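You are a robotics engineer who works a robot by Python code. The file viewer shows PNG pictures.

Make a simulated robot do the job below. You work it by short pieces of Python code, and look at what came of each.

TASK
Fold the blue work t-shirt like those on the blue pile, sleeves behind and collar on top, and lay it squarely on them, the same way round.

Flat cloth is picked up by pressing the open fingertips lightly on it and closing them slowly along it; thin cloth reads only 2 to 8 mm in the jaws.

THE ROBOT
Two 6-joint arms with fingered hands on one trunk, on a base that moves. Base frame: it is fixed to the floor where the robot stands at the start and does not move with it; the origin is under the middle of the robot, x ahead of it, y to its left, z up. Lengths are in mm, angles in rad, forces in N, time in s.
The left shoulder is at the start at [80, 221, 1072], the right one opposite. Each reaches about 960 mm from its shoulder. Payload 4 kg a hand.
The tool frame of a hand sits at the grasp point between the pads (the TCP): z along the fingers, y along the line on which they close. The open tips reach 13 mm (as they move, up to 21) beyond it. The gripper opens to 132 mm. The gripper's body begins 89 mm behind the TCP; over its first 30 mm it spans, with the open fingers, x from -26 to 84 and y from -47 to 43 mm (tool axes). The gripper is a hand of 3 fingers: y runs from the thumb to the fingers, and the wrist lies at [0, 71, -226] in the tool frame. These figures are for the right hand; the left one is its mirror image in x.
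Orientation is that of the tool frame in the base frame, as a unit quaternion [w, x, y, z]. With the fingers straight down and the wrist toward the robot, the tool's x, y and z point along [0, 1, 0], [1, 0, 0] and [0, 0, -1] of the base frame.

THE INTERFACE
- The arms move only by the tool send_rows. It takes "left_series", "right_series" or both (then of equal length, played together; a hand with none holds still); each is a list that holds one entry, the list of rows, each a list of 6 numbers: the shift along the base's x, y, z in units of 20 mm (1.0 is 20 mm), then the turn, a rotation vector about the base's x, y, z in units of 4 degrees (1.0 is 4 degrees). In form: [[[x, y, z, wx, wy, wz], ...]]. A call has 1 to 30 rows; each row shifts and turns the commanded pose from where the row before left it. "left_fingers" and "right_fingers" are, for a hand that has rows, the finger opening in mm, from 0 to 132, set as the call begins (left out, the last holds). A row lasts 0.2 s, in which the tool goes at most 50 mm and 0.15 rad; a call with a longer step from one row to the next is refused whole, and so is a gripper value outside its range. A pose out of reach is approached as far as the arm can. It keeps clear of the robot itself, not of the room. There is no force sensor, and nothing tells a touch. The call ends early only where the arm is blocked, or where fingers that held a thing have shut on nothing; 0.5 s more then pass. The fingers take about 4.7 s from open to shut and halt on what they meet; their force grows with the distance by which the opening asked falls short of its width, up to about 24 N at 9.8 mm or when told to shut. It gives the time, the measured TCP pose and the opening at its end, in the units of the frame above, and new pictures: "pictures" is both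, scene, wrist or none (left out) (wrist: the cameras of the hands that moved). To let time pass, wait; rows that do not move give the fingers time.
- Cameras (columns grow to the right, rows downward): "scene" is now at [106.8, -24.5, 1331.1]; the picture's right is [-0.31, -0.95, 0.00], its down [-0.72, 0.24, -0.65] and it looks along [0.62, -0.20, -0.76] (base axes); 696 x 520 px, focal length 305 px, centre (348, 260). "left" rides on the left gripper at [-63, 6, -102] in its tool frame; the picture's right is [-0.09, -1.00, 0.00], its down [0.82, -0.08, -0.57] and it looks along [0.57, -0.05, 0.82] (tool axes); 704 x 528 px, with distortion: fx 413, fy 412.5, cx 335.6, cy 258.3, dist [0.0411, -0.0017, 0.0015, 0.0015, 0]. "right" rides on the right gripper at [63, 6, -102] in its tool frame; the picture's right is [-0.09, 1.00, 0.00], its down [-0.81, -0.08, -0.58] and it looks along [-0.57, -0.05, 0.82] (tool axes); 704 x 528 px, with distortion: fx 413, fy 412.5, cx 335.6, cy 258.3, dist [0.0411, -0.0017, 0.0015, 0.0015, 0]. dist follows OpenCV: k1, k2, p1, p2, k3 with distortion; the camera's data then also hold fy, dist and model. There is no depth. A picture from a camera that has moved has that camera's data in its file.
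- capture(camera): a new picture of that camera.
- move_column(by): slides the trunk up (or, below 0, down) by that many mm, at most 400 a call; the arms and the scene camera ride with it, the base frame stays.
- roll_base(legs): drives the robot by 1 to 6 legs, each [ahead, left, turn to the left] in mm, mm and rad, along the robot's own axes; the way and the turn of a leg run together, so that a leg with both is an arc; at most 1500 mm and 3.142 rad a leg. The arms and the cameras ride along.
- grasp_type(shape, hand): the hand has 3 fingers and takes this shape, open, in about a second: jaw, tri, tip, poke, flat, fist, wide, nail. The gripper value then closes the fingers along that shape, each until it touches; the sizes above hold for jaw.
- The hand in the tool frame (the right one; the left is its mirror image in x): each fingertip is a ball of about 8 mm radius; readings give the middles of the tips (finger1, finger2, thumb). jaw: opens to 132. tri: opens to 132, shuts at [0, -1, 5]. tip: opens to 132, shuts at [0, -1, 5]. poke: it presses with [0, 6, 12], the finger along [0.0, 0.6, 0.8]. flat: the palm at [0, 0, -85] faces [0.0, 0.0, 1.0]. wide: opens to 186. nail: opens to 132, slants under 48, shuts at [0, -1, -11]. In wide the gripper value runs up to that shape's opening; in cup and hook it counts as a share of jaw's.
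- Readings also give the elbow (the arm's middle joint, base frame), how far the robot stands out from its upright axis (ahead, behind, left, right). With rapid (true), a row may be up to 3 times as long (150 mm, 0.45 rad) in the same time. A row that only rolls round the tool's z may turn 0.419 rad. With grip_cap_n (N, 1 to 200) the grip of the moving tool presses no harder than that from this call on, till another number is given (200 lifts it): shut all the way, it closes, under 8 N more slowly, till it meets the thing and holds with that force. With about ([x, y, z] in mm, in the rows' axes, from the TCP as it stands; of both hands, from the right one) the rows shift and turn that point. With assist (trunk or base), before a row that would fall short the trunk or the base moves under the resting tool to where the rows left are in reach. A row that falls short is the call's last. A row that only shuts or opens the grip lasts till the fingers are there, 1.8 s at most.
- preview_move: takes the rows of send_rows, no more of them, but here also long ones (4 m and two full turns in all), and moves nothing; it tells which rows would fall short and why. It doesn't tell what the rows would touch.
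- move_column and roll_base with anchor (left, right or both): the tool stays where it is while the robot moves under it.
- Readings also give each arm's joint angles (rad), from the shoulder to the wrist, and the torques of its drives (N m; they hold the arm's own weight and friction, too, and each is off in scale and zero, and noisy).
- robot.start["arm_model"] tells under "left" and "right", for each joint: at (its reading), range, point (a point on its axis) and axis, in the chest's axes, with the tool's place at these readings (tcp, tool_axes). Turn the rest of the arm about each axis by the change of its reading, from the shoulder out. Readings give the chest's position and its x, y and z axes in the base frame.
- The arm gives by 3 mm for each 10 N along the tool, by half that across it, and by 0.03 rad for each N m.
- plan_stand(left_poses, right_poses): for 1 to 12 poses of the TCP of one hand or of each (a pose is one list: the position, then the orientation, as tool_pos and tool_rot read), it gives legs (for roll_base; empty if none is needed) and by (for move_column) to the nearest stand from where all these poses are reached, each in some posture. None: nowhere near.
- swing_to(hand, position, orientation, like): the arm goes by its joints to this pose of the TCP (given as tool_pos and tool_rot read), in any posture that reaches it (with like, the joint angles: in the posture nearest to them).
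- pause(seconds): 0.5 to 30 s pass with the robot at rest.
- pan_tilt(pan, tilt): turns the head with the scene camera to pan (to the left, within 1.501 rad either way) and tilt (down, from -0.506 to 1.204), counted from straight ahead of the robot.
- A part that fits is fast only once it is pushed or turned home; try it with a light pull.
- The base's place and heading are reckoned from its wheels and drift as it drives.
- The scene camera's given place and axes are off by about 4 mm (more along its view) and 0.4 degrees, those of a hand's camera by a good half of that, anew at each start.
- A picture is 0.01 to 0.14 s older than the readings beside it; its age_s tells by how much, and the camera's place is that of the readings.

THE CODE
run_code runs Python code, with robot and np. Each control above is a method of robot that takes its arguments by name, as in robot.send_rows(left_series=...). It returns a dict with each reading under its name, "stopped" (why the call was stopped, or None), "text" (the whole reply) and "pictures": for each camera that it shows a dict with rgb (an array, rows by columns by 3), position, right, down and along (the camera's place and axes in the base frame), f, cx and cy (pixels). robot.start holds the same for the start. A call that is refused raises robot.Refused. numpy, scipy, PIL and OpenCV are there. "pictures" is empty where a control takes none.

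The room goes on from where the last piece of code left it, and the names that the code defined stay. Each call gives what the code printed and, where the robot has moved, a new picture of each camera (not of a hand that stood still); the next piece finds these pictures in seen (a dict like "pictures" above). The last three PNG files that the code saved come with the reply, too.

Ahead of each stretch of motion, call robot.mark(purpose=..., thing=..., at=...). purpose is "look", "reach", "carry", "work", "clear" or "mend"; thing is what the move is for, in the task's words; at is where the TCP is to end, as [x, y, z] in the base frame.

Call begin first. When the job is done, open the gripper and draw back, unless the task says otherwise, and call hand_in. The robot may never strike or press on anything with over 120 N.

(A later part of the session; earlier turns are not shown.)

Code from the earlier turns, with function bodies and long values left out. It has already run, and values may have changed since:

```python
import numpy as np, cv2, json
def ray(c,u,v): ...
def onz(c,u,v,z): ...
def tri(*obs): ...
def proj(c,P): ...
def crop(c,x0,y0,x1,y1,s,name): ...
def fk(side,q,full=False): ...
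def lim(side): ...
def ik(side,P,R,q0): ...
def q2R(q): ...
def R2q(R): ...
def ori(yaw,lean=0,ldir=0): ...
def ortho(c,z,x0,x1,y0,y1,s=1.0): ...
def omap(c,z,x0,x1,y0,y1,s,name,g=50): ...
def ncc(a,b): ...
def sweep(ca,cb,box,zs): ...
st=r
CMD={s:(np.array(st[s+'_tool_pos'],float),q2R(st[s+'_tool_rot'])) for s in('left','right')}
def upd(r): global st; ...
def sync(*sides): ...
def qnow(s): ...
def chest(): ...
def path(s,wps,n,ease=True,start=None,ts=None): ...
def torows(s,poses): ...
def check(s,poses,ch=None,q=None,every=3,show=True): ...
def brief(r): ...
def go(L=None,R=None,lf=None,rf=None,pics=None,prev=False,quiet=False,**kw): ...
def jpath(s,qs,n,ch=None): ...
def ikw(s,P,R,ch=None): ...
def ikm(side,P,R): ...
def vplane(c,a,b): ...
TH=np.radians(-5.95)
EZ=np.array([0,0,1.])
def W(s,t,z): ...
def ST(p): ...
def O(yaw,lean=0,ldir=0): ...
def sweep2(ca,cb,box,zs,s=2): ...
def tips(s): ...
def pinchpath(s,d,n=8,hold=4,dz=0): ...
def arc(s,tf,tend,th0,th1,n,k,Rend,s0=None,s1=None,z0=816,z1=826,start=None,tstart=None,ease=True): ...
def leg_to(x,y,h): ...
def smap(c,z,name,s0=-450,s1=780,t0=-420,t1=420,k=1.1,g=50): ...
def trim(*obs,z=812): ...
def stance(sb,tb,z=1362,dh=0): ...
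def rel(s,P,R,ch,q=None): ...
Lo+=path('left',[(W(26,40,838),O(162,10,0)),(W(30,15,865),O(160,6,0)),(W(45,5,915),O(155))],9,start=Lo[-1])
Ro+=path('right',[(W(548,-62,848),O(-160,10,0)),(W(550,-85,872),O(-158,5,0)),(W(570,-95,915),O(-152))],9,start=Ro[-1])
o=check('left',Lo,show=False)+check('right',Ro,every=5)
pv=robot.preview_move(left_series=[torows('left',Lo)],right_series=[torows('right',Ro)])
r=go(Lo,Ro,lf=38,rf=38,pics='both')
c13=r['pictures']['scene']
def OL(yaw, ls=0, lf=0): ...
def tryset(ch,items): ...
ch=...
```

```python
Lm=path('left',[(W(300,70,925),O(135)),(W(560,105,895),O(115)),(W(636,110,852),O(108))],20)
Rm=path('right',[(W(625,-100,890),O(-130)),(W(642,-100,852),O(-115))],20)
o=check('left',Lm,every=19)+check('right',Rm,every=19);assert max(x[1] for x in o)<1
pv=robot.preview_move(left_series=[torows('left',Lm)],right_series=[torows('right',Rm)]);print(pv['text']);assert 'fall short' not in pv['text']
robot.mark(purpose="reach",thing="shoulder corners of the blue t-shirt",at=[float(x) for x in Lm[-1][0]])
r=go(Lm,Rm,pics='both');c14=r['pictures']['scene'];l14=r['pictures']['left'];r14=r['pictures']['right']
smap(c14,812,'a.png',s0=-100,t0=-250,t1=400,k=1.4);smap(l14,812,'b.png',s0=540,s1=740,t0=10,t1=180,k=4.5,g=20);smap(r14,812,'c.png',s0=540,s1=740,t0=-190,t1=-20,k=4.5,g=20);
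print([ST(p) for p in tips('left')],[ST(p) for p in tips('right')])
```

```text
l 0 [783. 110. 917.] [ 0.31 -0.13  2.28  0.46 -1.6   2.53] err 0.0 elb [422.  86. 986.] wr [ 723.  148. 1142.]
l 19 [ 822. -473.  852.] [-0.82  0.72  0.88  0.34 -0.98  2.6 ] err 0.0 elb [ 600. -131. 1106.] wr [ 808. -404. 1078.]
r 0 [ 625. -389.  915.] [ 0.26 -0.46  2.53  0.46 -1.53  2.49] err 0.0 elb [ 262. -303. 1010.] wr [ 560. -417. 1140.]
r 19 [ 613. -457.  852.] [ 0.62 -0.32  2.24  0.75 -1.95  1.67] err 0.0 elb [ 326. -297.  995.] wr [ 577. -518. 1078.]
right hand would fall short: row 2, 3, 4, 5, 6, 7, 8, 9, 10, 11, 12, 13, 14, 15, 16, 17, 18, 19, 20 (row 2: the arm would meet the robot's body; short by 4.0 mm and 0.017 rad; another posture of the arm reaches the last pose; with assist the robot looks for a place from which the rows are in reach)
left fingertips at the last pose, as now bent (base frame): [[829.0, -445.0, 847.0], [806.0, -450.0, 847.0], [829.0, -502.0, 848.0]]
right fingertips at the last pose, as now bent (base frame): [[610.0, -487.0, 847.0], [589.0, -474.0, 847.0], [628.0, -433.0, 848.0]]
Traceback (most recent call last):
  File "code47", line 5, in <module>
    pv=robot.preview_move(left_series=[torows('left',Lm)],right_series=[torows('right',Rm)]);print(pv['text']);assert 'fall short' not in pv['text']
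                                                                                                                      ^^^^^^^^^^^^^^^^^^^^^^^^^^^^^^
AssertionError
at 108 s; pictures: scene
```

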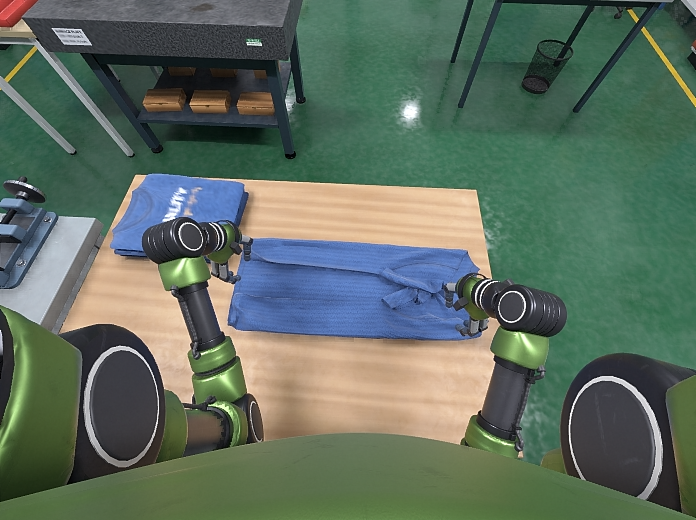

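```python
robot.mark(purpose="reach",thing="shoulder corners of the blue t-shirt",at=[float(x) for x in W(636,110,852)])
b=W(385,-443,0);lg=leg_to(b[0],b[1],TH);print(lg)
r=upd(robot.roll_base(legs=[lg]));sync();print(r['stopped'],ST(r['chest position']),r['robot x, y, heading'],ST(CMD['left'][0]),ST(CMD['right'][0]))
Lm=path('left',[(W(320,60,925),O(135)),(W(560,105,895),O(115)),(W(636,110,852),O(108))],19)
Rm=path('right',[(W(628,-108,895),O(-132)),(W(642,-100,852),O(-115))],19)
o=check('left',Lm,every=19)+check('right',Rm,every=19);assert max(x[1] for x in o)<1
pv=robot.preview_move(left_series=[torows('left',Lm)],right_series=[torows('right',Rm)]);print(pv['text']);assert 'fall short' not in pv['text']
r=go(Lm,Rm,pics='both');c14=r['pictures']['scene'];l14=r['pictures']['left'];r14=r['pictures']['right']
smap(c14,812,'a.png',s0=-100,t0=-250,t1=400,k=1.4);smap(l14,812,'b.png',s0=540,s1=740,t0=10,t1=180,k=4.5,g=20);smap(r14,812,'c.png',s0=540,s1=740,t0=-190,t1=-20,k=4.5,g=20);
print([ST(p) for p in tips('left')],[ST(p) for p in tips('right')])
```

```text
[-28.937346408782577, -45.7694320058613, -0.004847090493662609]
None [ 383.5 -442.3 1362.3] [301.1, -167.4, -0.11] [ 92.2 -22.3 915. ] [ 616.9 -124.3  915.4]
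l 0 [752.  66. 917.] [ 0.3  -0.13  2.28  0.46 -1.6   2.53] err 0.0 elb [392.  44. 986.] wr [ 692.  104. 1142.]
l 18 [ 822. -473.  852.] [-0.73  0.67  0.97  0.38 -1.04  2.52] err 0.0 elb [ 577. -149. 1092.] wr [ 808. -404. 1078.]
r 0 [ 592. -430.  915.] [ 0.25 -0.46  2.53  0.46 -1.53  2.5 ] err 0.0 elb [ 230. -347. 1009.] wr [ 528. -458. 1141.]
r 18 [ 613. -457.  852.] [ 0.4  -0.31  2.24  0.73 -1.82  1.83] err 0.0 elb [ 285. -355.  994.] wr [ 577. -518. 1078.]
right hand would fall short: row 6, 7, 8, 9, 10, 11, 12, 13, 14, 15, 16, 17, 18, 19 (row 6: the arm would meet the robot's body; short by 3.0 mm and 0.035 rad; another posture of the arm reaches the last pose; with assist the robot looks for a place from which the rows are in reach)
left fingertips at the last pose, as now bent (base frame): [[828.0, -445.0, 847.0], [805.0, -450.0, 847.0], [828.0, -501.0, 848.0]]
right fingertips at the last pose, as now bent (base frame): [[609.0, -487.0, 847.0], [588.0, -475.0, 847.0], [627.0, -433.0, 848.0]]
Traceback (most recent call last):
  File "code48", line 8, in <module>
    pv=robot.preview_move(left_series=[torows('left',Lm)],right_series=[torows('right',Rm)]);print(pv['text']);assert 'fall short' not in pv['text']
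                                                                                                                      ^^^^^^^^^^^^^^^^^^^^^^^^^^^^^^
AssertionError
at 110 s; pictures: scene, right, left
```

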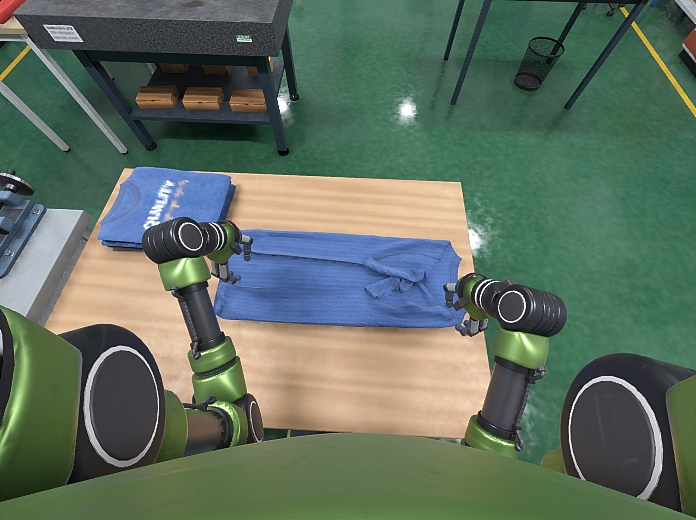

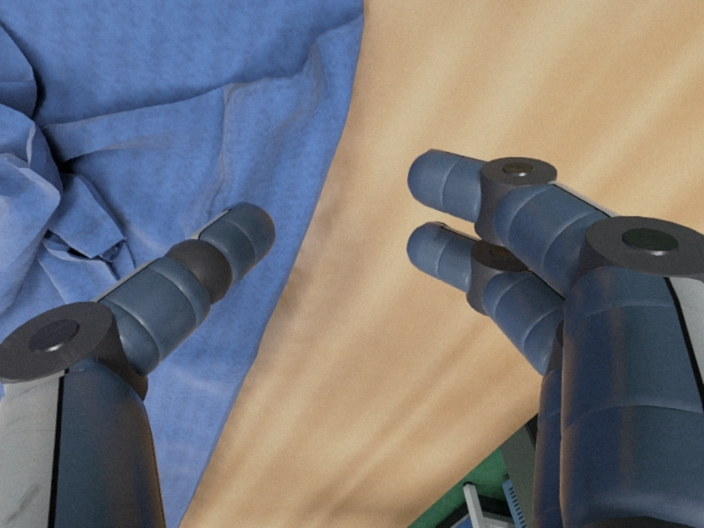

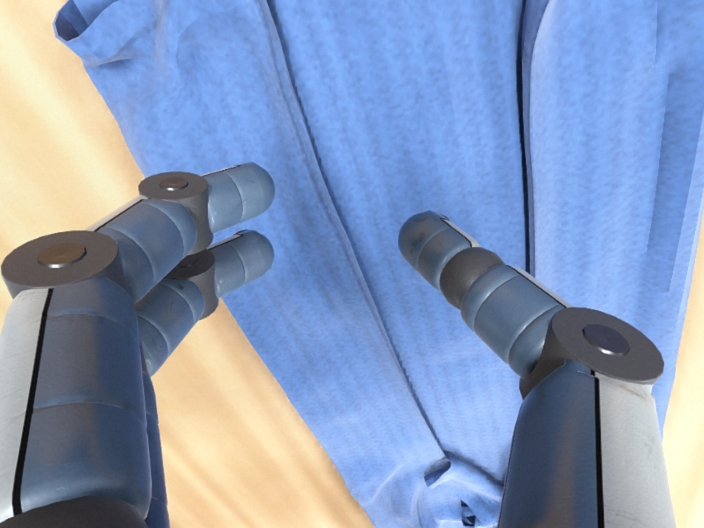

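```python
def pvw(L=None,R=None):
    a={}
    if L:a['left_series']=[torows('left',L)]
    if R:a['right_series']=[torows('right',R)]
    t=robot.preview_move(**a)['text'];return ' | '.join(x for x in t.split('\n') if 'fingertips' not in x)
for name,w in dict(a=[(W(620,-95,900),O(-140)),(W(642,-100,852),O(-115))],b=[(W(615,-90,900),O(-135)),(W(636,-96,852),O(-118))],c=[(W(610,-85,905),O(-135)),(W(640,-100,852),O(-110))]).items():
    Rm=path('right',w,12);Rm+=path('right',[(Rm[-1][0]-EZ*34,Rm[-1][1])],2,start=Rm[-1])
    Rm+=path('right',[(W(500,-100,900),OL(-120,4)),(W(345,-100,935),OL(-120,8))],12,start=Rm[-1])
    o=check('right',Rm,show=False);print(name,pvw(R=Rm));print([tuple(x[0][:2].round(2).tolist()) for x in o[::2]])
```

```text
a every row is in reach
[(0.24, -0.44), (0.25, -0.38), (0.28, -0.35), (0.33, -0.33), (0.36, -0.32), (0.39, -0.31), (0.4, -0.32), (0.35, -0.34), (0.18, -0.36), (-0.1, -0.35), (-0.39, -0.27), (-0.62, -0.15), (-0.75, -0.05)]
b every row is in reach
[(0.24, -0.44), (0.24, -0.39), (0.25, -0.34), (0.27, -0.32), (0.32, -0.32), (0.36, -0.32), (0.37, -0.33), (0.32, -0.35), (0.15, -0.36), (-0.11, -0.34), (-0.4, -0.27), (-0.62, -0.15), (-0.75, -0.05)]
c every row is in reach
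[(0.24, -0.44), (0.22, -0.37), (0.23, -0.31), (0.27, -0.3), (0.32, -0.29), (0.38, -0.29), (0.39, -0.3), (0.35, -0.33), (0.17, -0.35), (-0.1, -0.34), (-0.39, -0.27), (-0.62, -0.15), (-0.75, -0.05)]
at 110 s; pictures: scene
```

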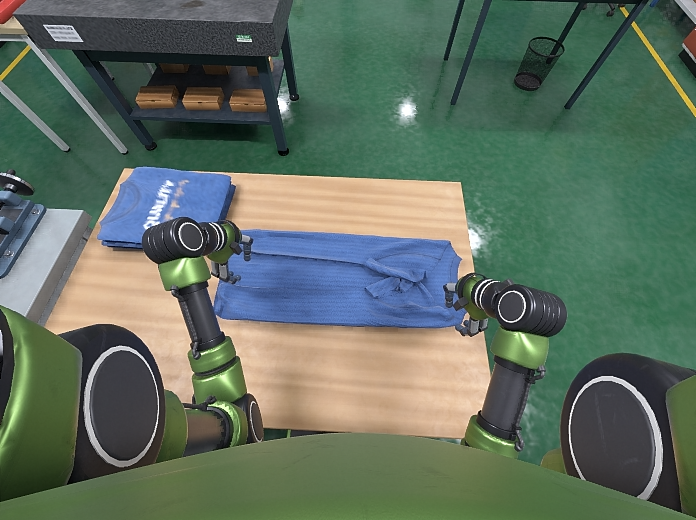

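```python
Lm=path('left',[(W(320,60,925),O(135)),(W(560,105,895),O(115)),(W(636,110,852),O(108))],19)
Rm=path('right',[(W(622,-95,900),O(-138)),(W(642,-100,852),O(-113))],19)
t=pvw(Lm,Rm);print(t);assert 'fall short' not in t
r=go(Lm,Rm,pics='both');c14=r['pictures']['scene'];l14=r['pictures']['left'];r14=r['pictures']['right']
smap(c14,812,'a.png',s0=-100,t0=-250,t1=400,k=1.4);smap(l14,812,'b.png',s0=540,s1=740,t0=10,t1=180,k=4.5,g=20);smap(r14,812,'c.png',s0=540,s1=740,t0=-190,t1=-20,k=4.5,g=20);
print([ST(p) for p in tips('left')],[ST(p) for p in tips('right')])
```

```text
every row is in reach
t 115.0 stopped None
  left [822.7, -473.8, 851.9] dev [ 0.2 -0.8 -0.1] rot dev 0.003 w 38.9 [[-12.0, 26.5, 4.7], [12.0, 27.1, 4.8], [0.6, -27.8, 4.0]] 
     q [-0.728, 0.661, 0.0, 0.986, 0.379, -1.049, 2.532] tau [-0.86, 21.07, 0.88, 8.58, 0.26, 0.47, -0.07]
  right [613.0, -458.8, 851.6] dev [ 0.  -1.6 -0.4] rot dev 0.005 w 39.2 [[12.7, 26.3, 4.8], [-12.2, 27.6, 4.5], [0.1, -29.5, 4.2]] 
     q [0.407, -0.307, 0.0, 2.236, 0.735, -1.847, 1.803] tau [-0.91, 2.67, -1.52, 6.78, 0.52, 0.18, 0.17]
[array([607.9, 113.4, 847.1]), array([614.7,  90.5, 847. ]), array([663.4, 118.4, 848. ])] [array([672.7, -98.5, 846.7]), array([ 664.2, -121.9,  847. ]), array([616.5, -88.2, 847.5])]
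at 115 s; pictures: scene, right, left, a.png, b.png, c.png
```

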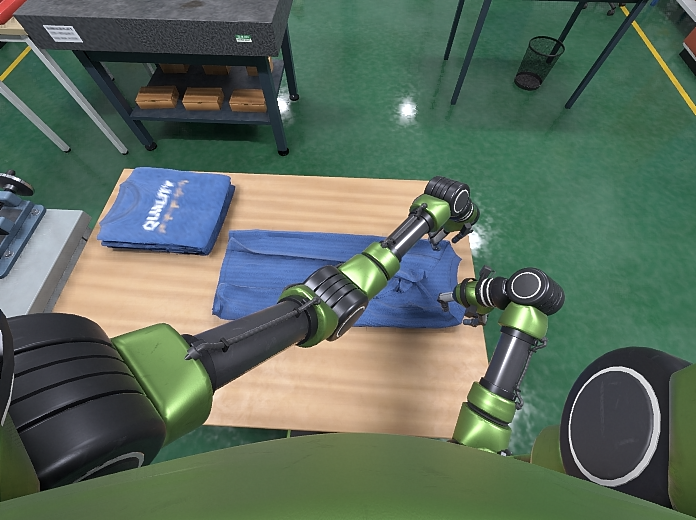

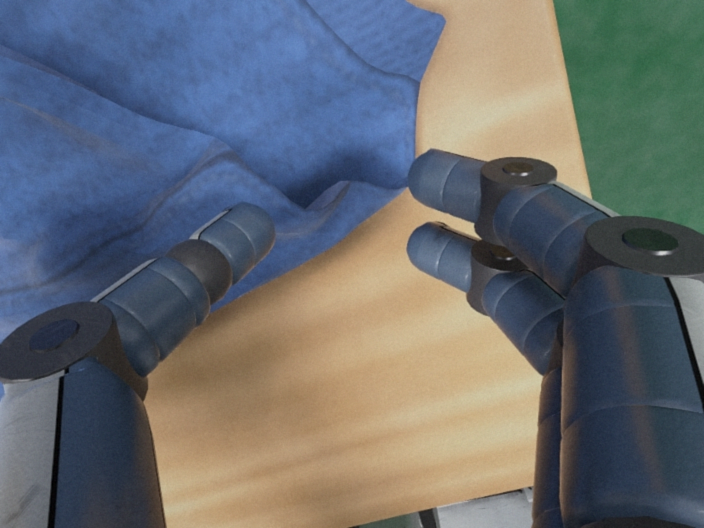

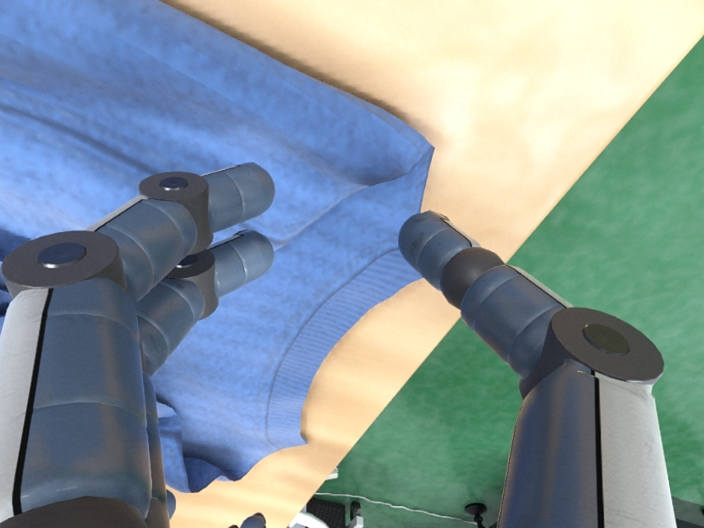

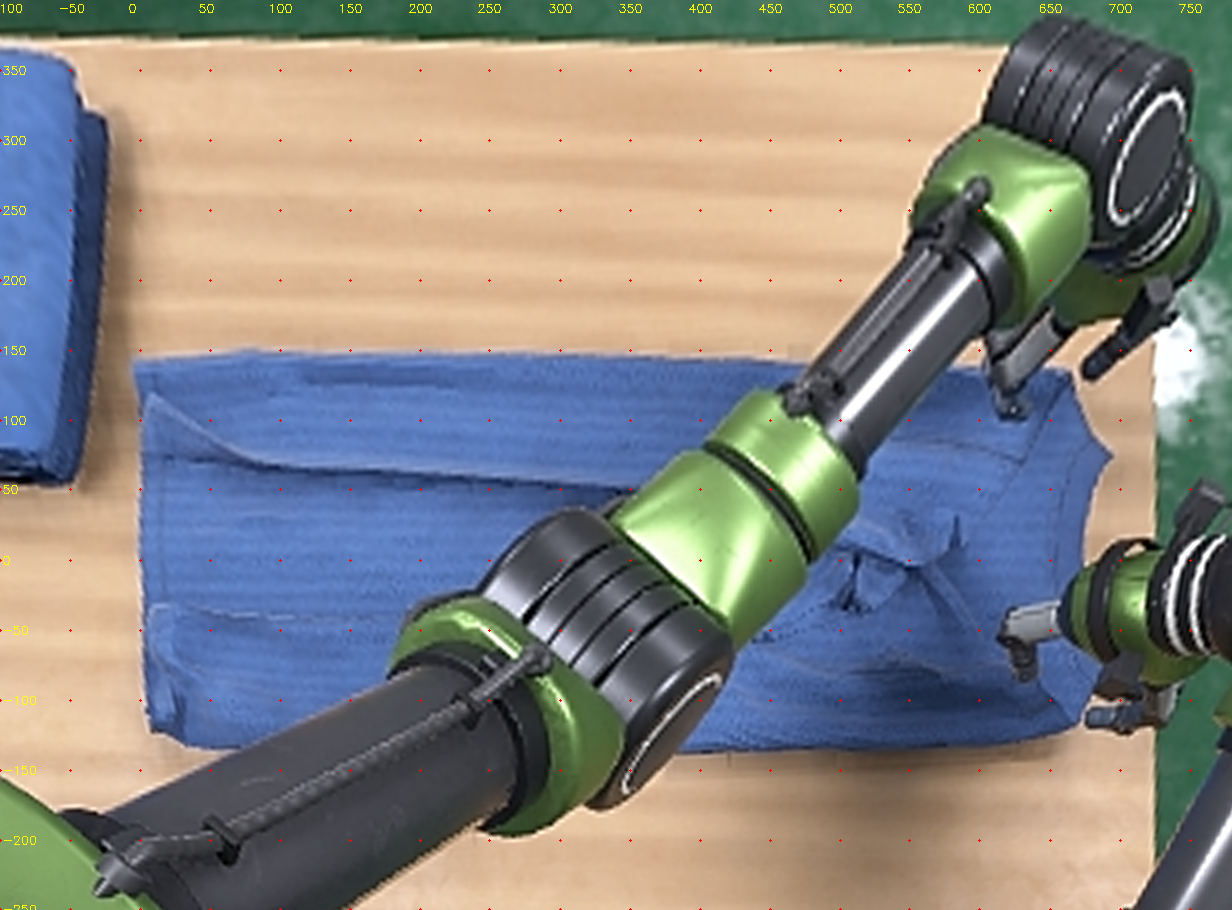

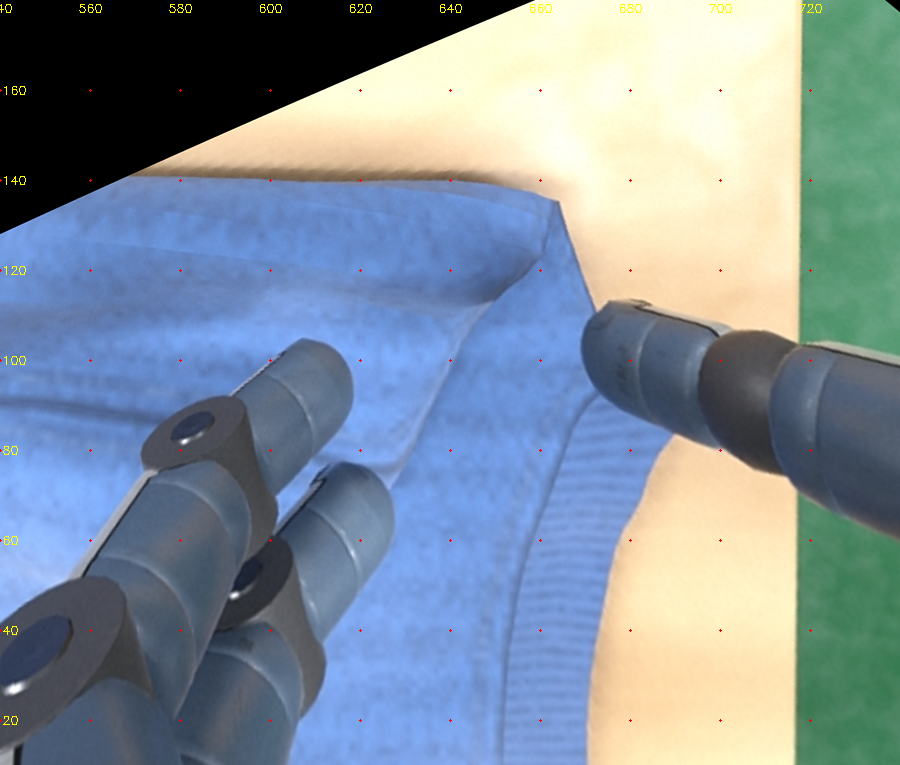

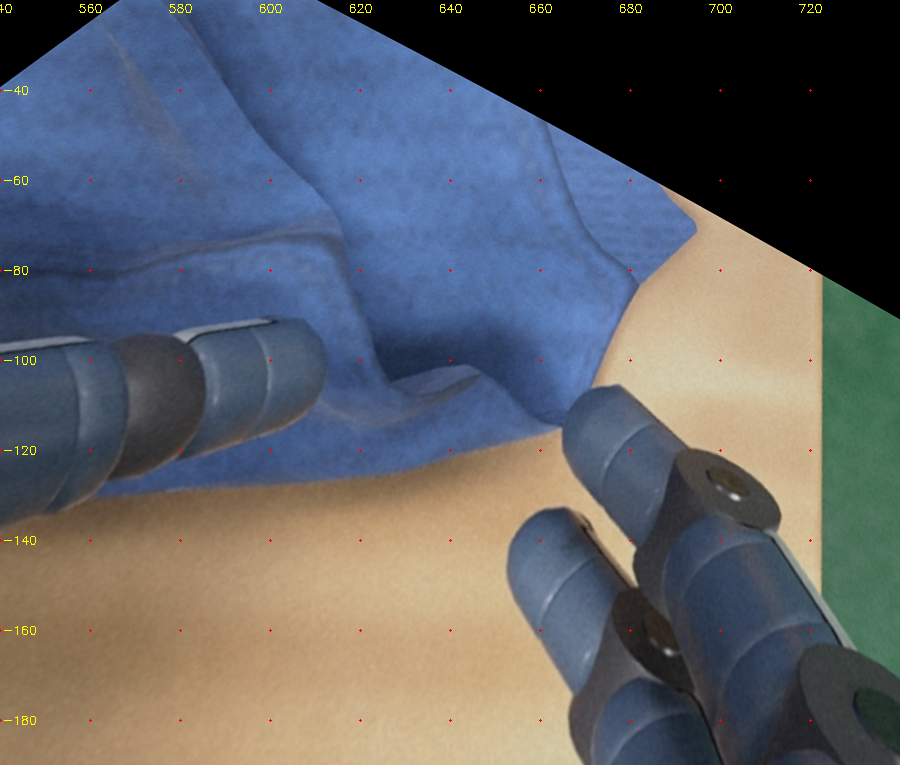

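```python
Lm=path('left',[(W(636,112,816.5),OL(108,-4))],6);Rm=path('right',[(W(637,-98,816.5),OL(-113,-1.5))],6)
t=pvw(Lm,Rm);print(t);assert 'fall short' not in t
robot.mark(purpose="reach",thing="shoulder corners of the blue t-shirt",at=[float(x) for x in Lm[-1][0]])
r=go(Lm,Rm)
dv=[st[s+'_tool_pos'][2]-CMD[s][0][2] for s in('left','right')];print(dv)
if min(dv)>0.7:
    Lq,Rq=pinchpath('left',-15,6,4),pinchpath('right',15,6,4)
    t=pvw(Lq,Rq);print(t);assert 'fall short' not in t
    robot.mark(purpose="work",thing="pinch the shoulder corners",at=[float(x) for x in Lq[-1][0]])
    r=go(Lq,Rq,lf=0,rf=0,pics='wrist');print(ST(CMD['left'][0]),ST(CMD['right'][0]))
```

```text
every row is in reach
t 116.7 stopped None
  left [824.3, -473.8, 818.3] dev [-0.2 -0.6  1.8] rot dev 0.006 w 38.9 [[-12.0, 26.5, 4.7], [12.0, 27.1, 4.8], [0.6, -27.8, 4.0]] 
     q [-0.744, 0.724, 0.0, 0.787, 0.342, -0.958, 2.506] tau [-0.11, 19.38, 0.88, 7.11, 0.23, 0.31, -0.17]
  right [615.1, -454.4, 817.0] dev [-0.4 -2.   0.5] rot dev 0.004 w 38.9 [[12.7, 26.3, 4.8], [-12.2, 27.6, 4.5], [0.1, -28.5, 3.6]] 
     q [0.403, -0.319, 0.0, 2.14, 0.737, -1.766, 1.74] tau [-0.94, 2.07, -1.7, 5.68, 0.26, 0.08, 0.18]
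[np.float64(1.7999999999999545), np.float64(0.5)]
at 117 s; pictures: scene, right, left
```

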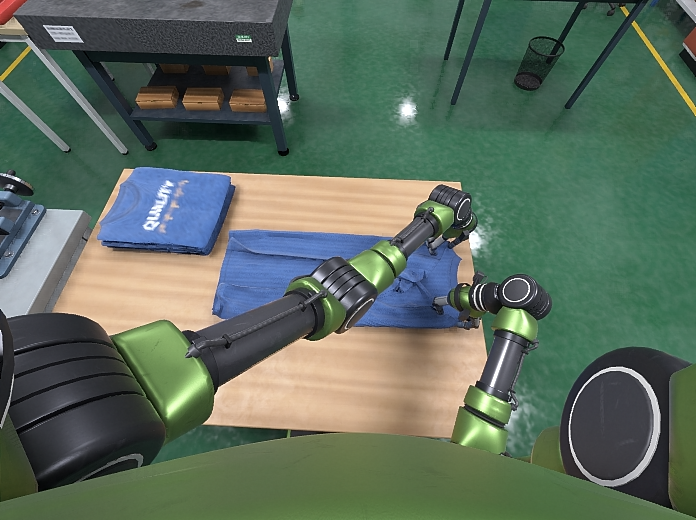

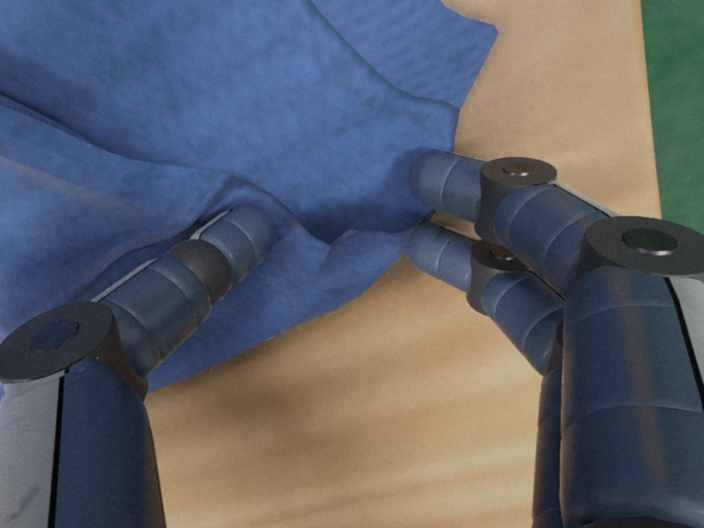

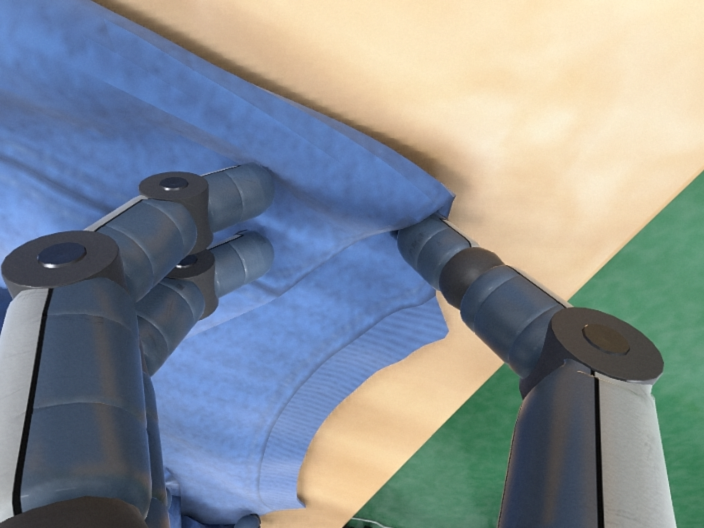

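```python
Lq,Rq=pinchpath('left',-15,6,4),pinchpath('right',15,6,4)
Rq=[(p-EZ*1.5,R) for p,R in Rq]
t=pvw(Lq,Rq);print(t);assert 'fall short' not in t
robot.mark(purpose="work",thing="pinch the shoulder corners",at=[float(x) for x in Lq[-1][0]])
r=go(Lq,Rq,lf=0,rf=0,pics='wrist');print(ST(CMD['left'][0]),ST(CMD['right'][0]))
```

```text
every row is in reach
t 119.6 stopped None
  left [820.7, -459.5, 818.9] dev [-0.6 -1.   2.4] rot dev 0.003 w 0.0 [[-11.9, 7.2, 6.2], [12.0, 7.3, 5.8], [-0.2, -8.7, 6.0]] 
     q [-0.733, 0.672, 0.0, 0.885, 0.339, -1.009, 2.513] tau [-1.14, 17.84, 0.94, 6.95, 0.18, 0.42, -0.07]
  right [622.4, -440.9, 815.7] dev [-0.4 -1.6  0.7] rot dev 0.005 w 0.0 [[12.0, -2.0, 1.3], [-12.0, 4.0, 5.2], [0.1, -7.5, 2.3]] 
     q [0.351, -0.319, 0.0, 2.133, 0.735, -1.726, 1.777] tau [-1.54, 1.74, -1.17, 6.4, 0.19, -0.01, 0.18]
[621.7 107.4 816.5] [623.2 -92.1 815. ]
at 120 s; pictures: scene, right, left
```

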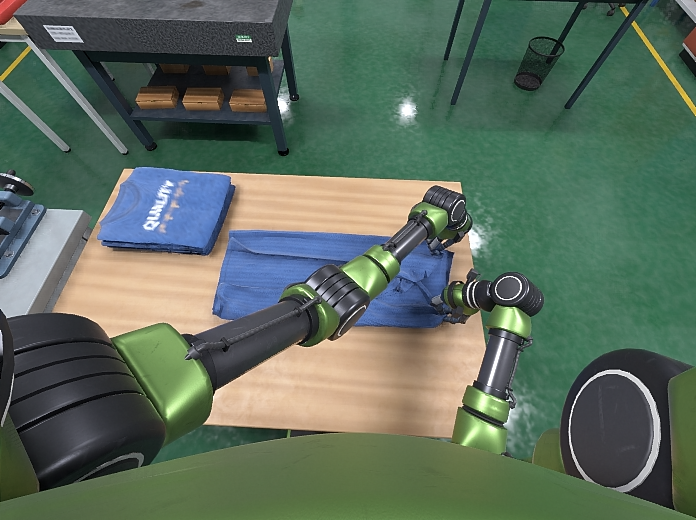

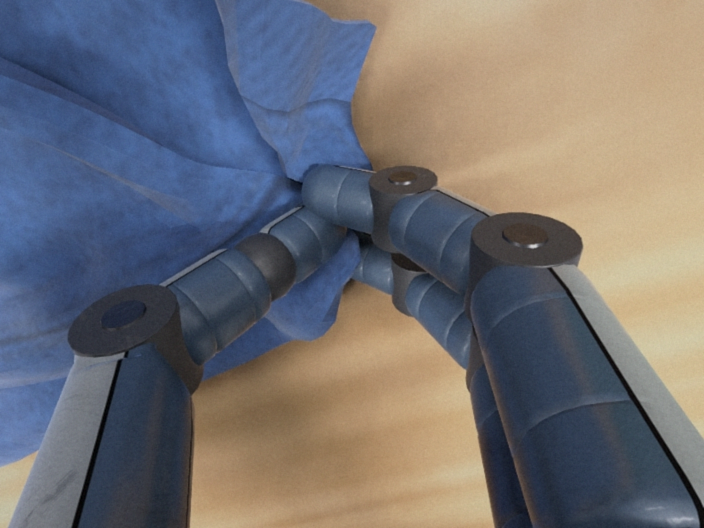

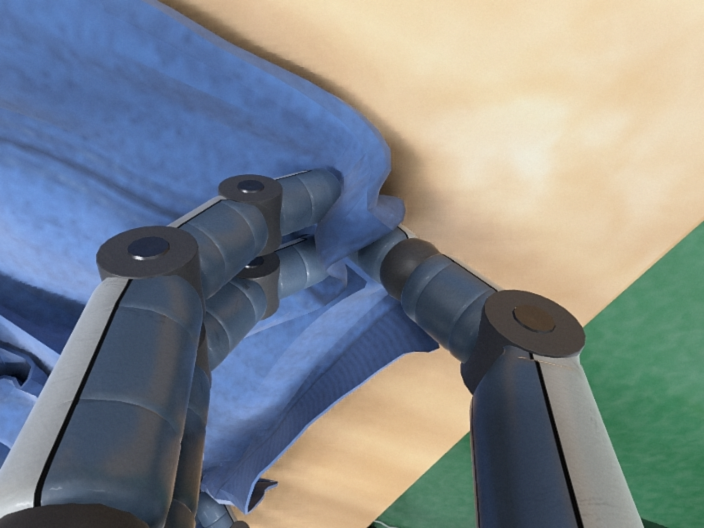

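```python
Lm=path('left',[(W(600,108,845),OL(109,-2)),(W(540,108,888),OL(111,2))],7);Rm=path('right',[(W(601,-93,845),OL(-114,0)),(W(541,-94,888),OL(-117,2))],7)
t=pvw(Lm,Rm);print(t);assert 'fall short' not in t
robot.mark(purpose="work",thing="fold the collar half of the blue t-shirt over to the hem",at=[float(x) for x in Lm[-1][0]])
r=go(Lm,Rm,pics='both');crop(r['pictures']['scene'],300,190,540,350,5,'a.png')
```

```text
every row is in reach
t 121.7 stopped None
  left [830.1, -377.9, 889.0] dev [-0.3 -0.6  1. ] rot dev 0.003 w 0.0 [[-11.9, 7.2, 6.2], [12.0, 7.3, 5.8], [-0.2, -8.7, 6.0]] 
     q [-0.593, 0.457, 0.0, 1.431, 0.419, -1.281, 2.539] tau [-0.34, 17.73, 0.88, 8.27, 0.26, 0.53, -0.15]
  right [628.7, -358.6, 888.2] dev [-0.7 -1.3  0.2] rot dev 0.008 w 0.0 [[12.0, -2.0, 1.3], [-12.2, 5.1, 5.8], [0.1, -7.5, 2.3]] 
     q [-0.037, -0.328, 0.0, 2.37, 0.572, -1.653, 2.231] tau [-0.02, 1.83, -0.94, 7.63, 0.49, 0.28, 0.14]
at 122 s; pictures: scene, right, left, a.png
```

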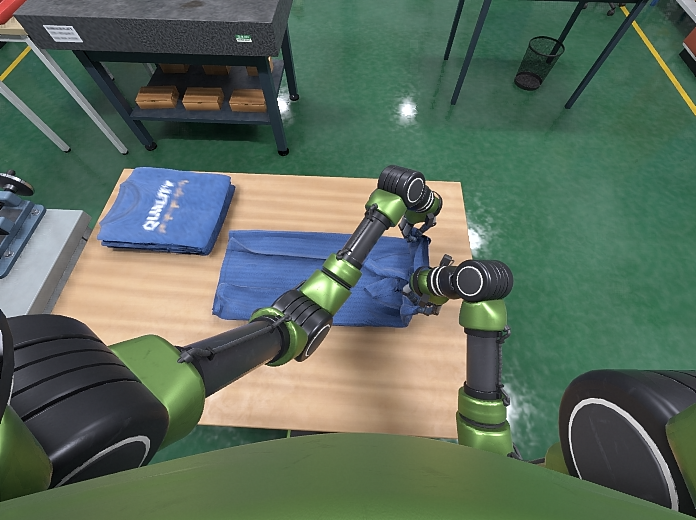

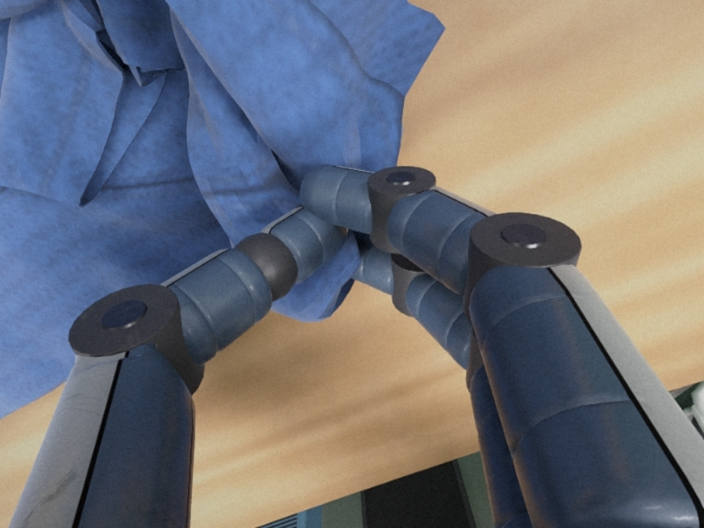

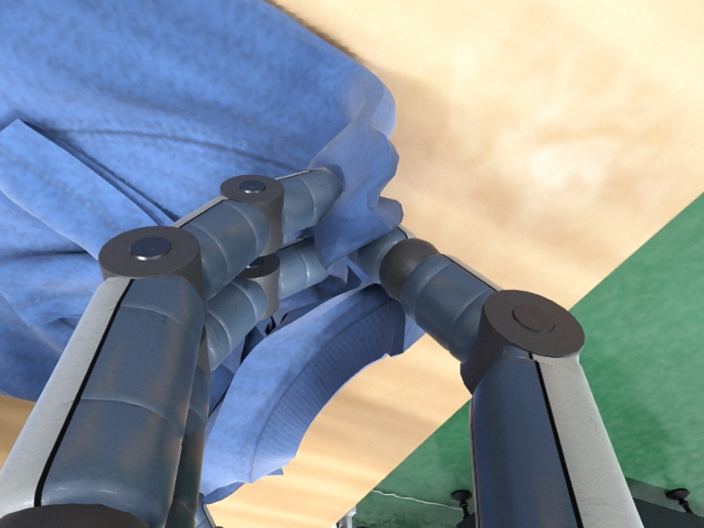

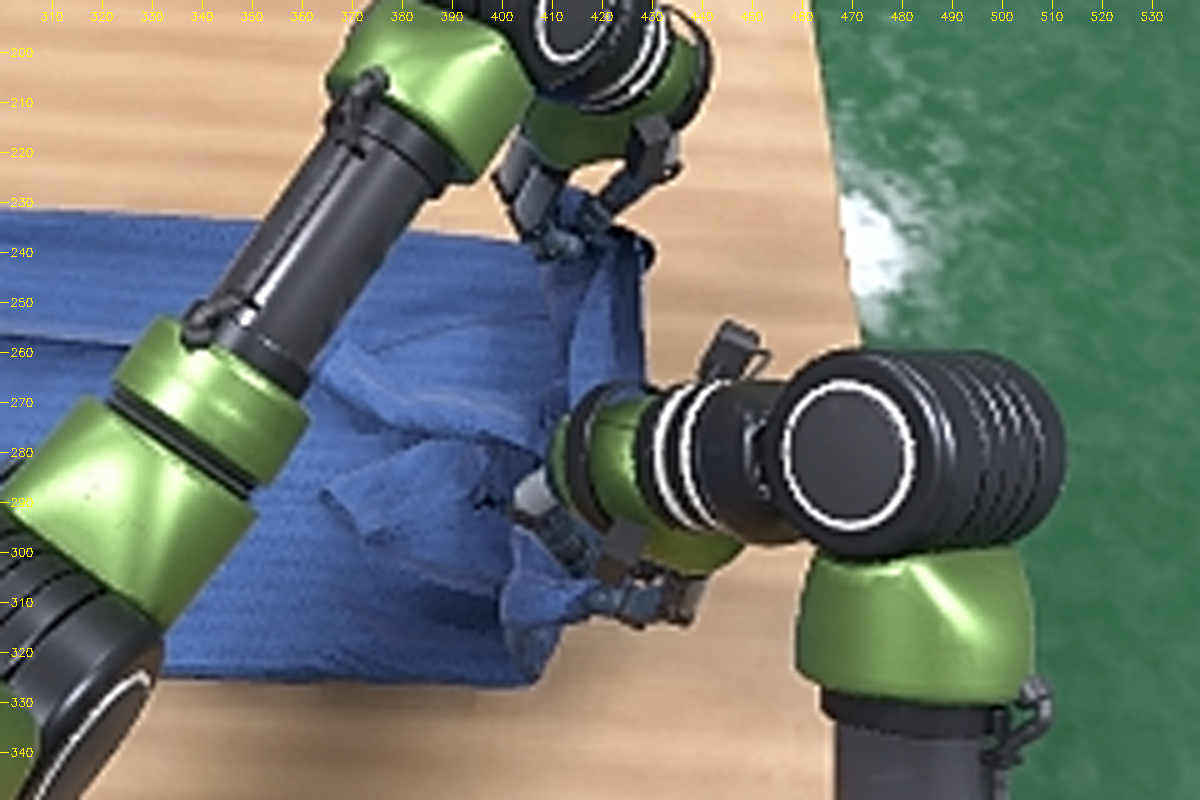

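```python
Lm=path('left',[(W(450,109,930),OL(113,7)),(W(345,109,945),OL(115,12))],9);Rm=path('right',[(W(450,-95,930),OL(-119,7)),(W(345,-95,945),OL(-120,12))],9)
o=check('left',Lm,every=8)+check('right',Rm,every=4)
t=pvw(Lm,Rm);print(t);assert 'fall short' not in t
robot.mark(purpose="work",thing="fold the collar half of the blue t-shirt over to the hem",at=[float(x) for x in W(345,109,1085)])
go(Lm,Rm,quiet=True)
r=upd(robot.move_column(by=140));sync();brief(r);print(ST(CMD['left'][0]),ST(CMD['right'][0]),r['chest position'])
```

```text
l 0 [ 832. -365.  896.] [-0.57  0.44  1.47  0.44 -1.3   2.54] err 0.0 elb [ 553.  -77. 1040.] wr [ 814. -287. 1118.]
l 8 [ 852. -183.  945.] [-0.15  0.26  1.84  0.74 -1.56  2.41] err 0.0 elb [ 530.   10. 1010.] wr [ 833.  -71. 1152.]
r 0 [ 630. -345.  895.] [-0.11 -0.31  2.38  0.52 -1.64  2.3 ] err 0.0 elb [ 274. -395.  994.] wr [ 593. -394. 1124.]
r 4 [ 640. -250.  934.] [-0.55 -0.15  2.38  0.22 -1.69  2.69] err 0.0 elb [ 337. -402.  986.] wr [ 602. -276. 1166.]
r 8 [ 649. -162.  945.] [-0.82  0.04  2.22  0.03 -1.74  2.89] err 0.0 elb [ 395. -359.  989.] wr [ 612. -172. 1178.]
every row is in reach
t 127.8 stopped None
  left [852.3, -183.9, 1085.0] dev [0. 0. 0.] rot dev 0.000 w 0.0 [[-11.9, 7.2, 6.2], [12.0, 7.3, 5.8], [-0.2, -8.7, 6.0]] 
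     q [-0.159, 0.26, 0.0, 1.855, 0.74, -1.56, 2.412] tau [-0.55, 14.56, 0.9, 8.38, 0.6, 0.53, -0.09]
  right [648.9, -162.6, 1083.8] dev [0. 0. 0.] rot dev 0.000 w 0.0 [[12.0, -2.0, 1.3], [-12.2, 5.1, 5.8], [0.1, -7.5, 2.3]] 
     q [-0.819, 0.033, 0.0, 2.231, 0.033, -1.735, 2.883] tau [-1.54, 9.04, -1.02, 6.87, -0.13, 0.28, 0.17]
[ 345.4  109.7 1085. ] [ 345.3  -94.8 1083.8] [300.7, -165.4, 1501.8]
at 128 s; pictures: scene, right, left
```

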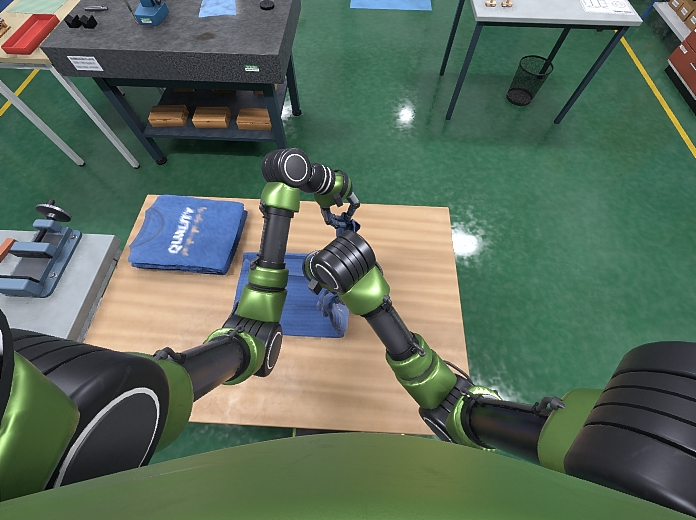

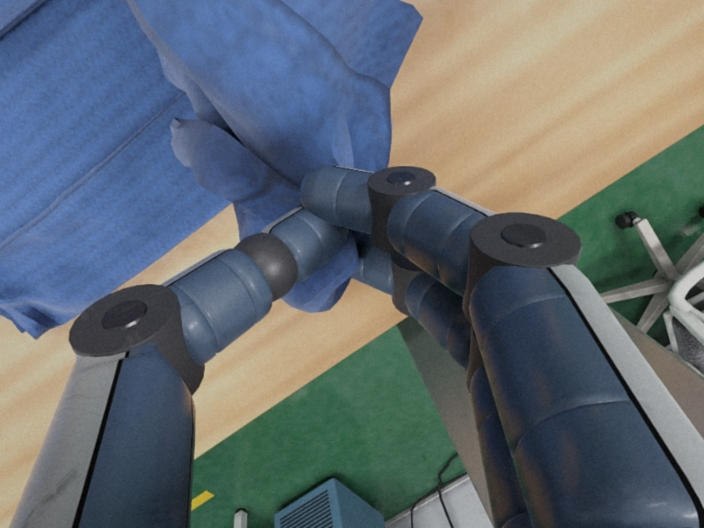

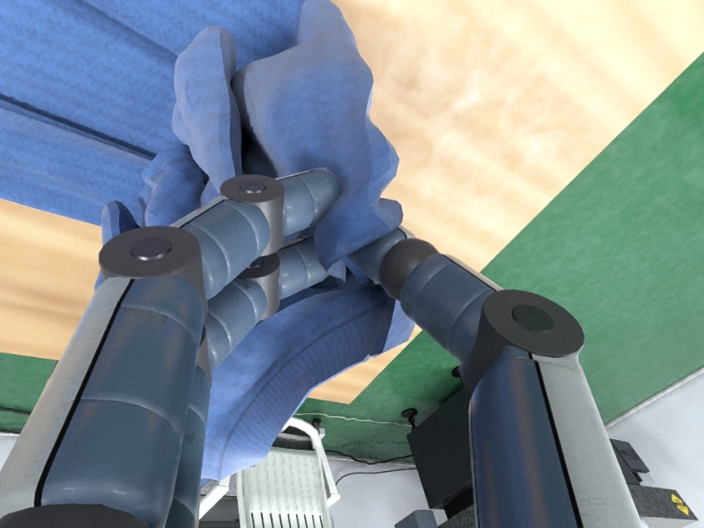

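```python
ok=True
for sb in (300,200,105):
    ch=stance(sb,-440,1502)
    for s in('left','right'):
        q,e,el=rel(s,*CMD[s],ch,qnow(s));print(sb,s,q.round(2),round(e,1),el.round());ok&=e<1 and q[4]>-1.98
assert ok
b=W(108,-440,0);lg=leg_to(b[0],b[1],TH);print(lg)
r=upd(robot.roll_base(legs=[lg],anchor='both'));brief(r);sync();print(ST(r['chest position']),r['robot x, y, heading'],ST(CMD['left'][0]),ST(CMD['right'][0]))
c15=r['pictures']['scene'];smap(c15,812,'a.png',s0=-450,s1=760,t0=-400,t1=400,k=1.1);crop(c15,280,170,540,350,5,'b.png')
```

```text
300 left [-0.34  0.31  1.77  0.64 -1.44  2.52] 0.0 [ 220.  170. -345.]
300 right [-0.61 -0.11  2.38  0.14 -1.76  2.73] 0.0 [  75. -223. -377.]
200 left [-0.53  0.41  1.61  0.53 -1.3   2.62] 0.0 [ 239.  127. -327.]
200 right [-0.26 -0.23  2.49  0.31 -1.81  2.46] 0.0 [  32. -233. -374.]
105 left [-0.67  0.56  1.38  0.45 -1.16  2.7 ] 0.0 [ 259.   77. -298.]
105 right [ 0.14 -0.25  2.5   0.48 -1.92  2.15] 0.0 [  24. -213. -373.]
[-0.69767064406084, 278.00610180120003, 0.006152909506337387]
t 135.0 stopped None
  left [852.5, -182.7, 1085.1] dev [0.2 1.2 0.1] rot dev 0.003 w 0.0 [[-11.9, 7.2, 6.2], [12.0, 7.3, 5.8], [-0.2, -8.7, 6.0]] 
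     q [-0.674, 0.562, 0.0, 1.381, 0.452, -1.168, 2.698] tau [-0.61, 20.16, 0.92, 8.47, 0.37, 0.78, -0.14]
  right [649.4, -161.8, 1084.8] dev [0.5 0.8 1. ] rot dev 0.004 w 0.0 [[12.0, -2.0, 1.3], [-12.2, 5.1, 5.8], [0.1, -7.5, 2.3]] 
     q [0.136, -0.243, 0.0, 2.51, 0.469, -1.927, 2.162] tau [-1.06, 4.02, -0.88, 6.25, 0.14, 0.23, 0.12]
[ 106.9 -441.9 1501.9] [327.6, 111.1, -0.096] [ 344.2  109.8 1085.1] [ 344.4  -94.4 1084.8]
at 135 s; pictures: scene, a.png, b.png
```

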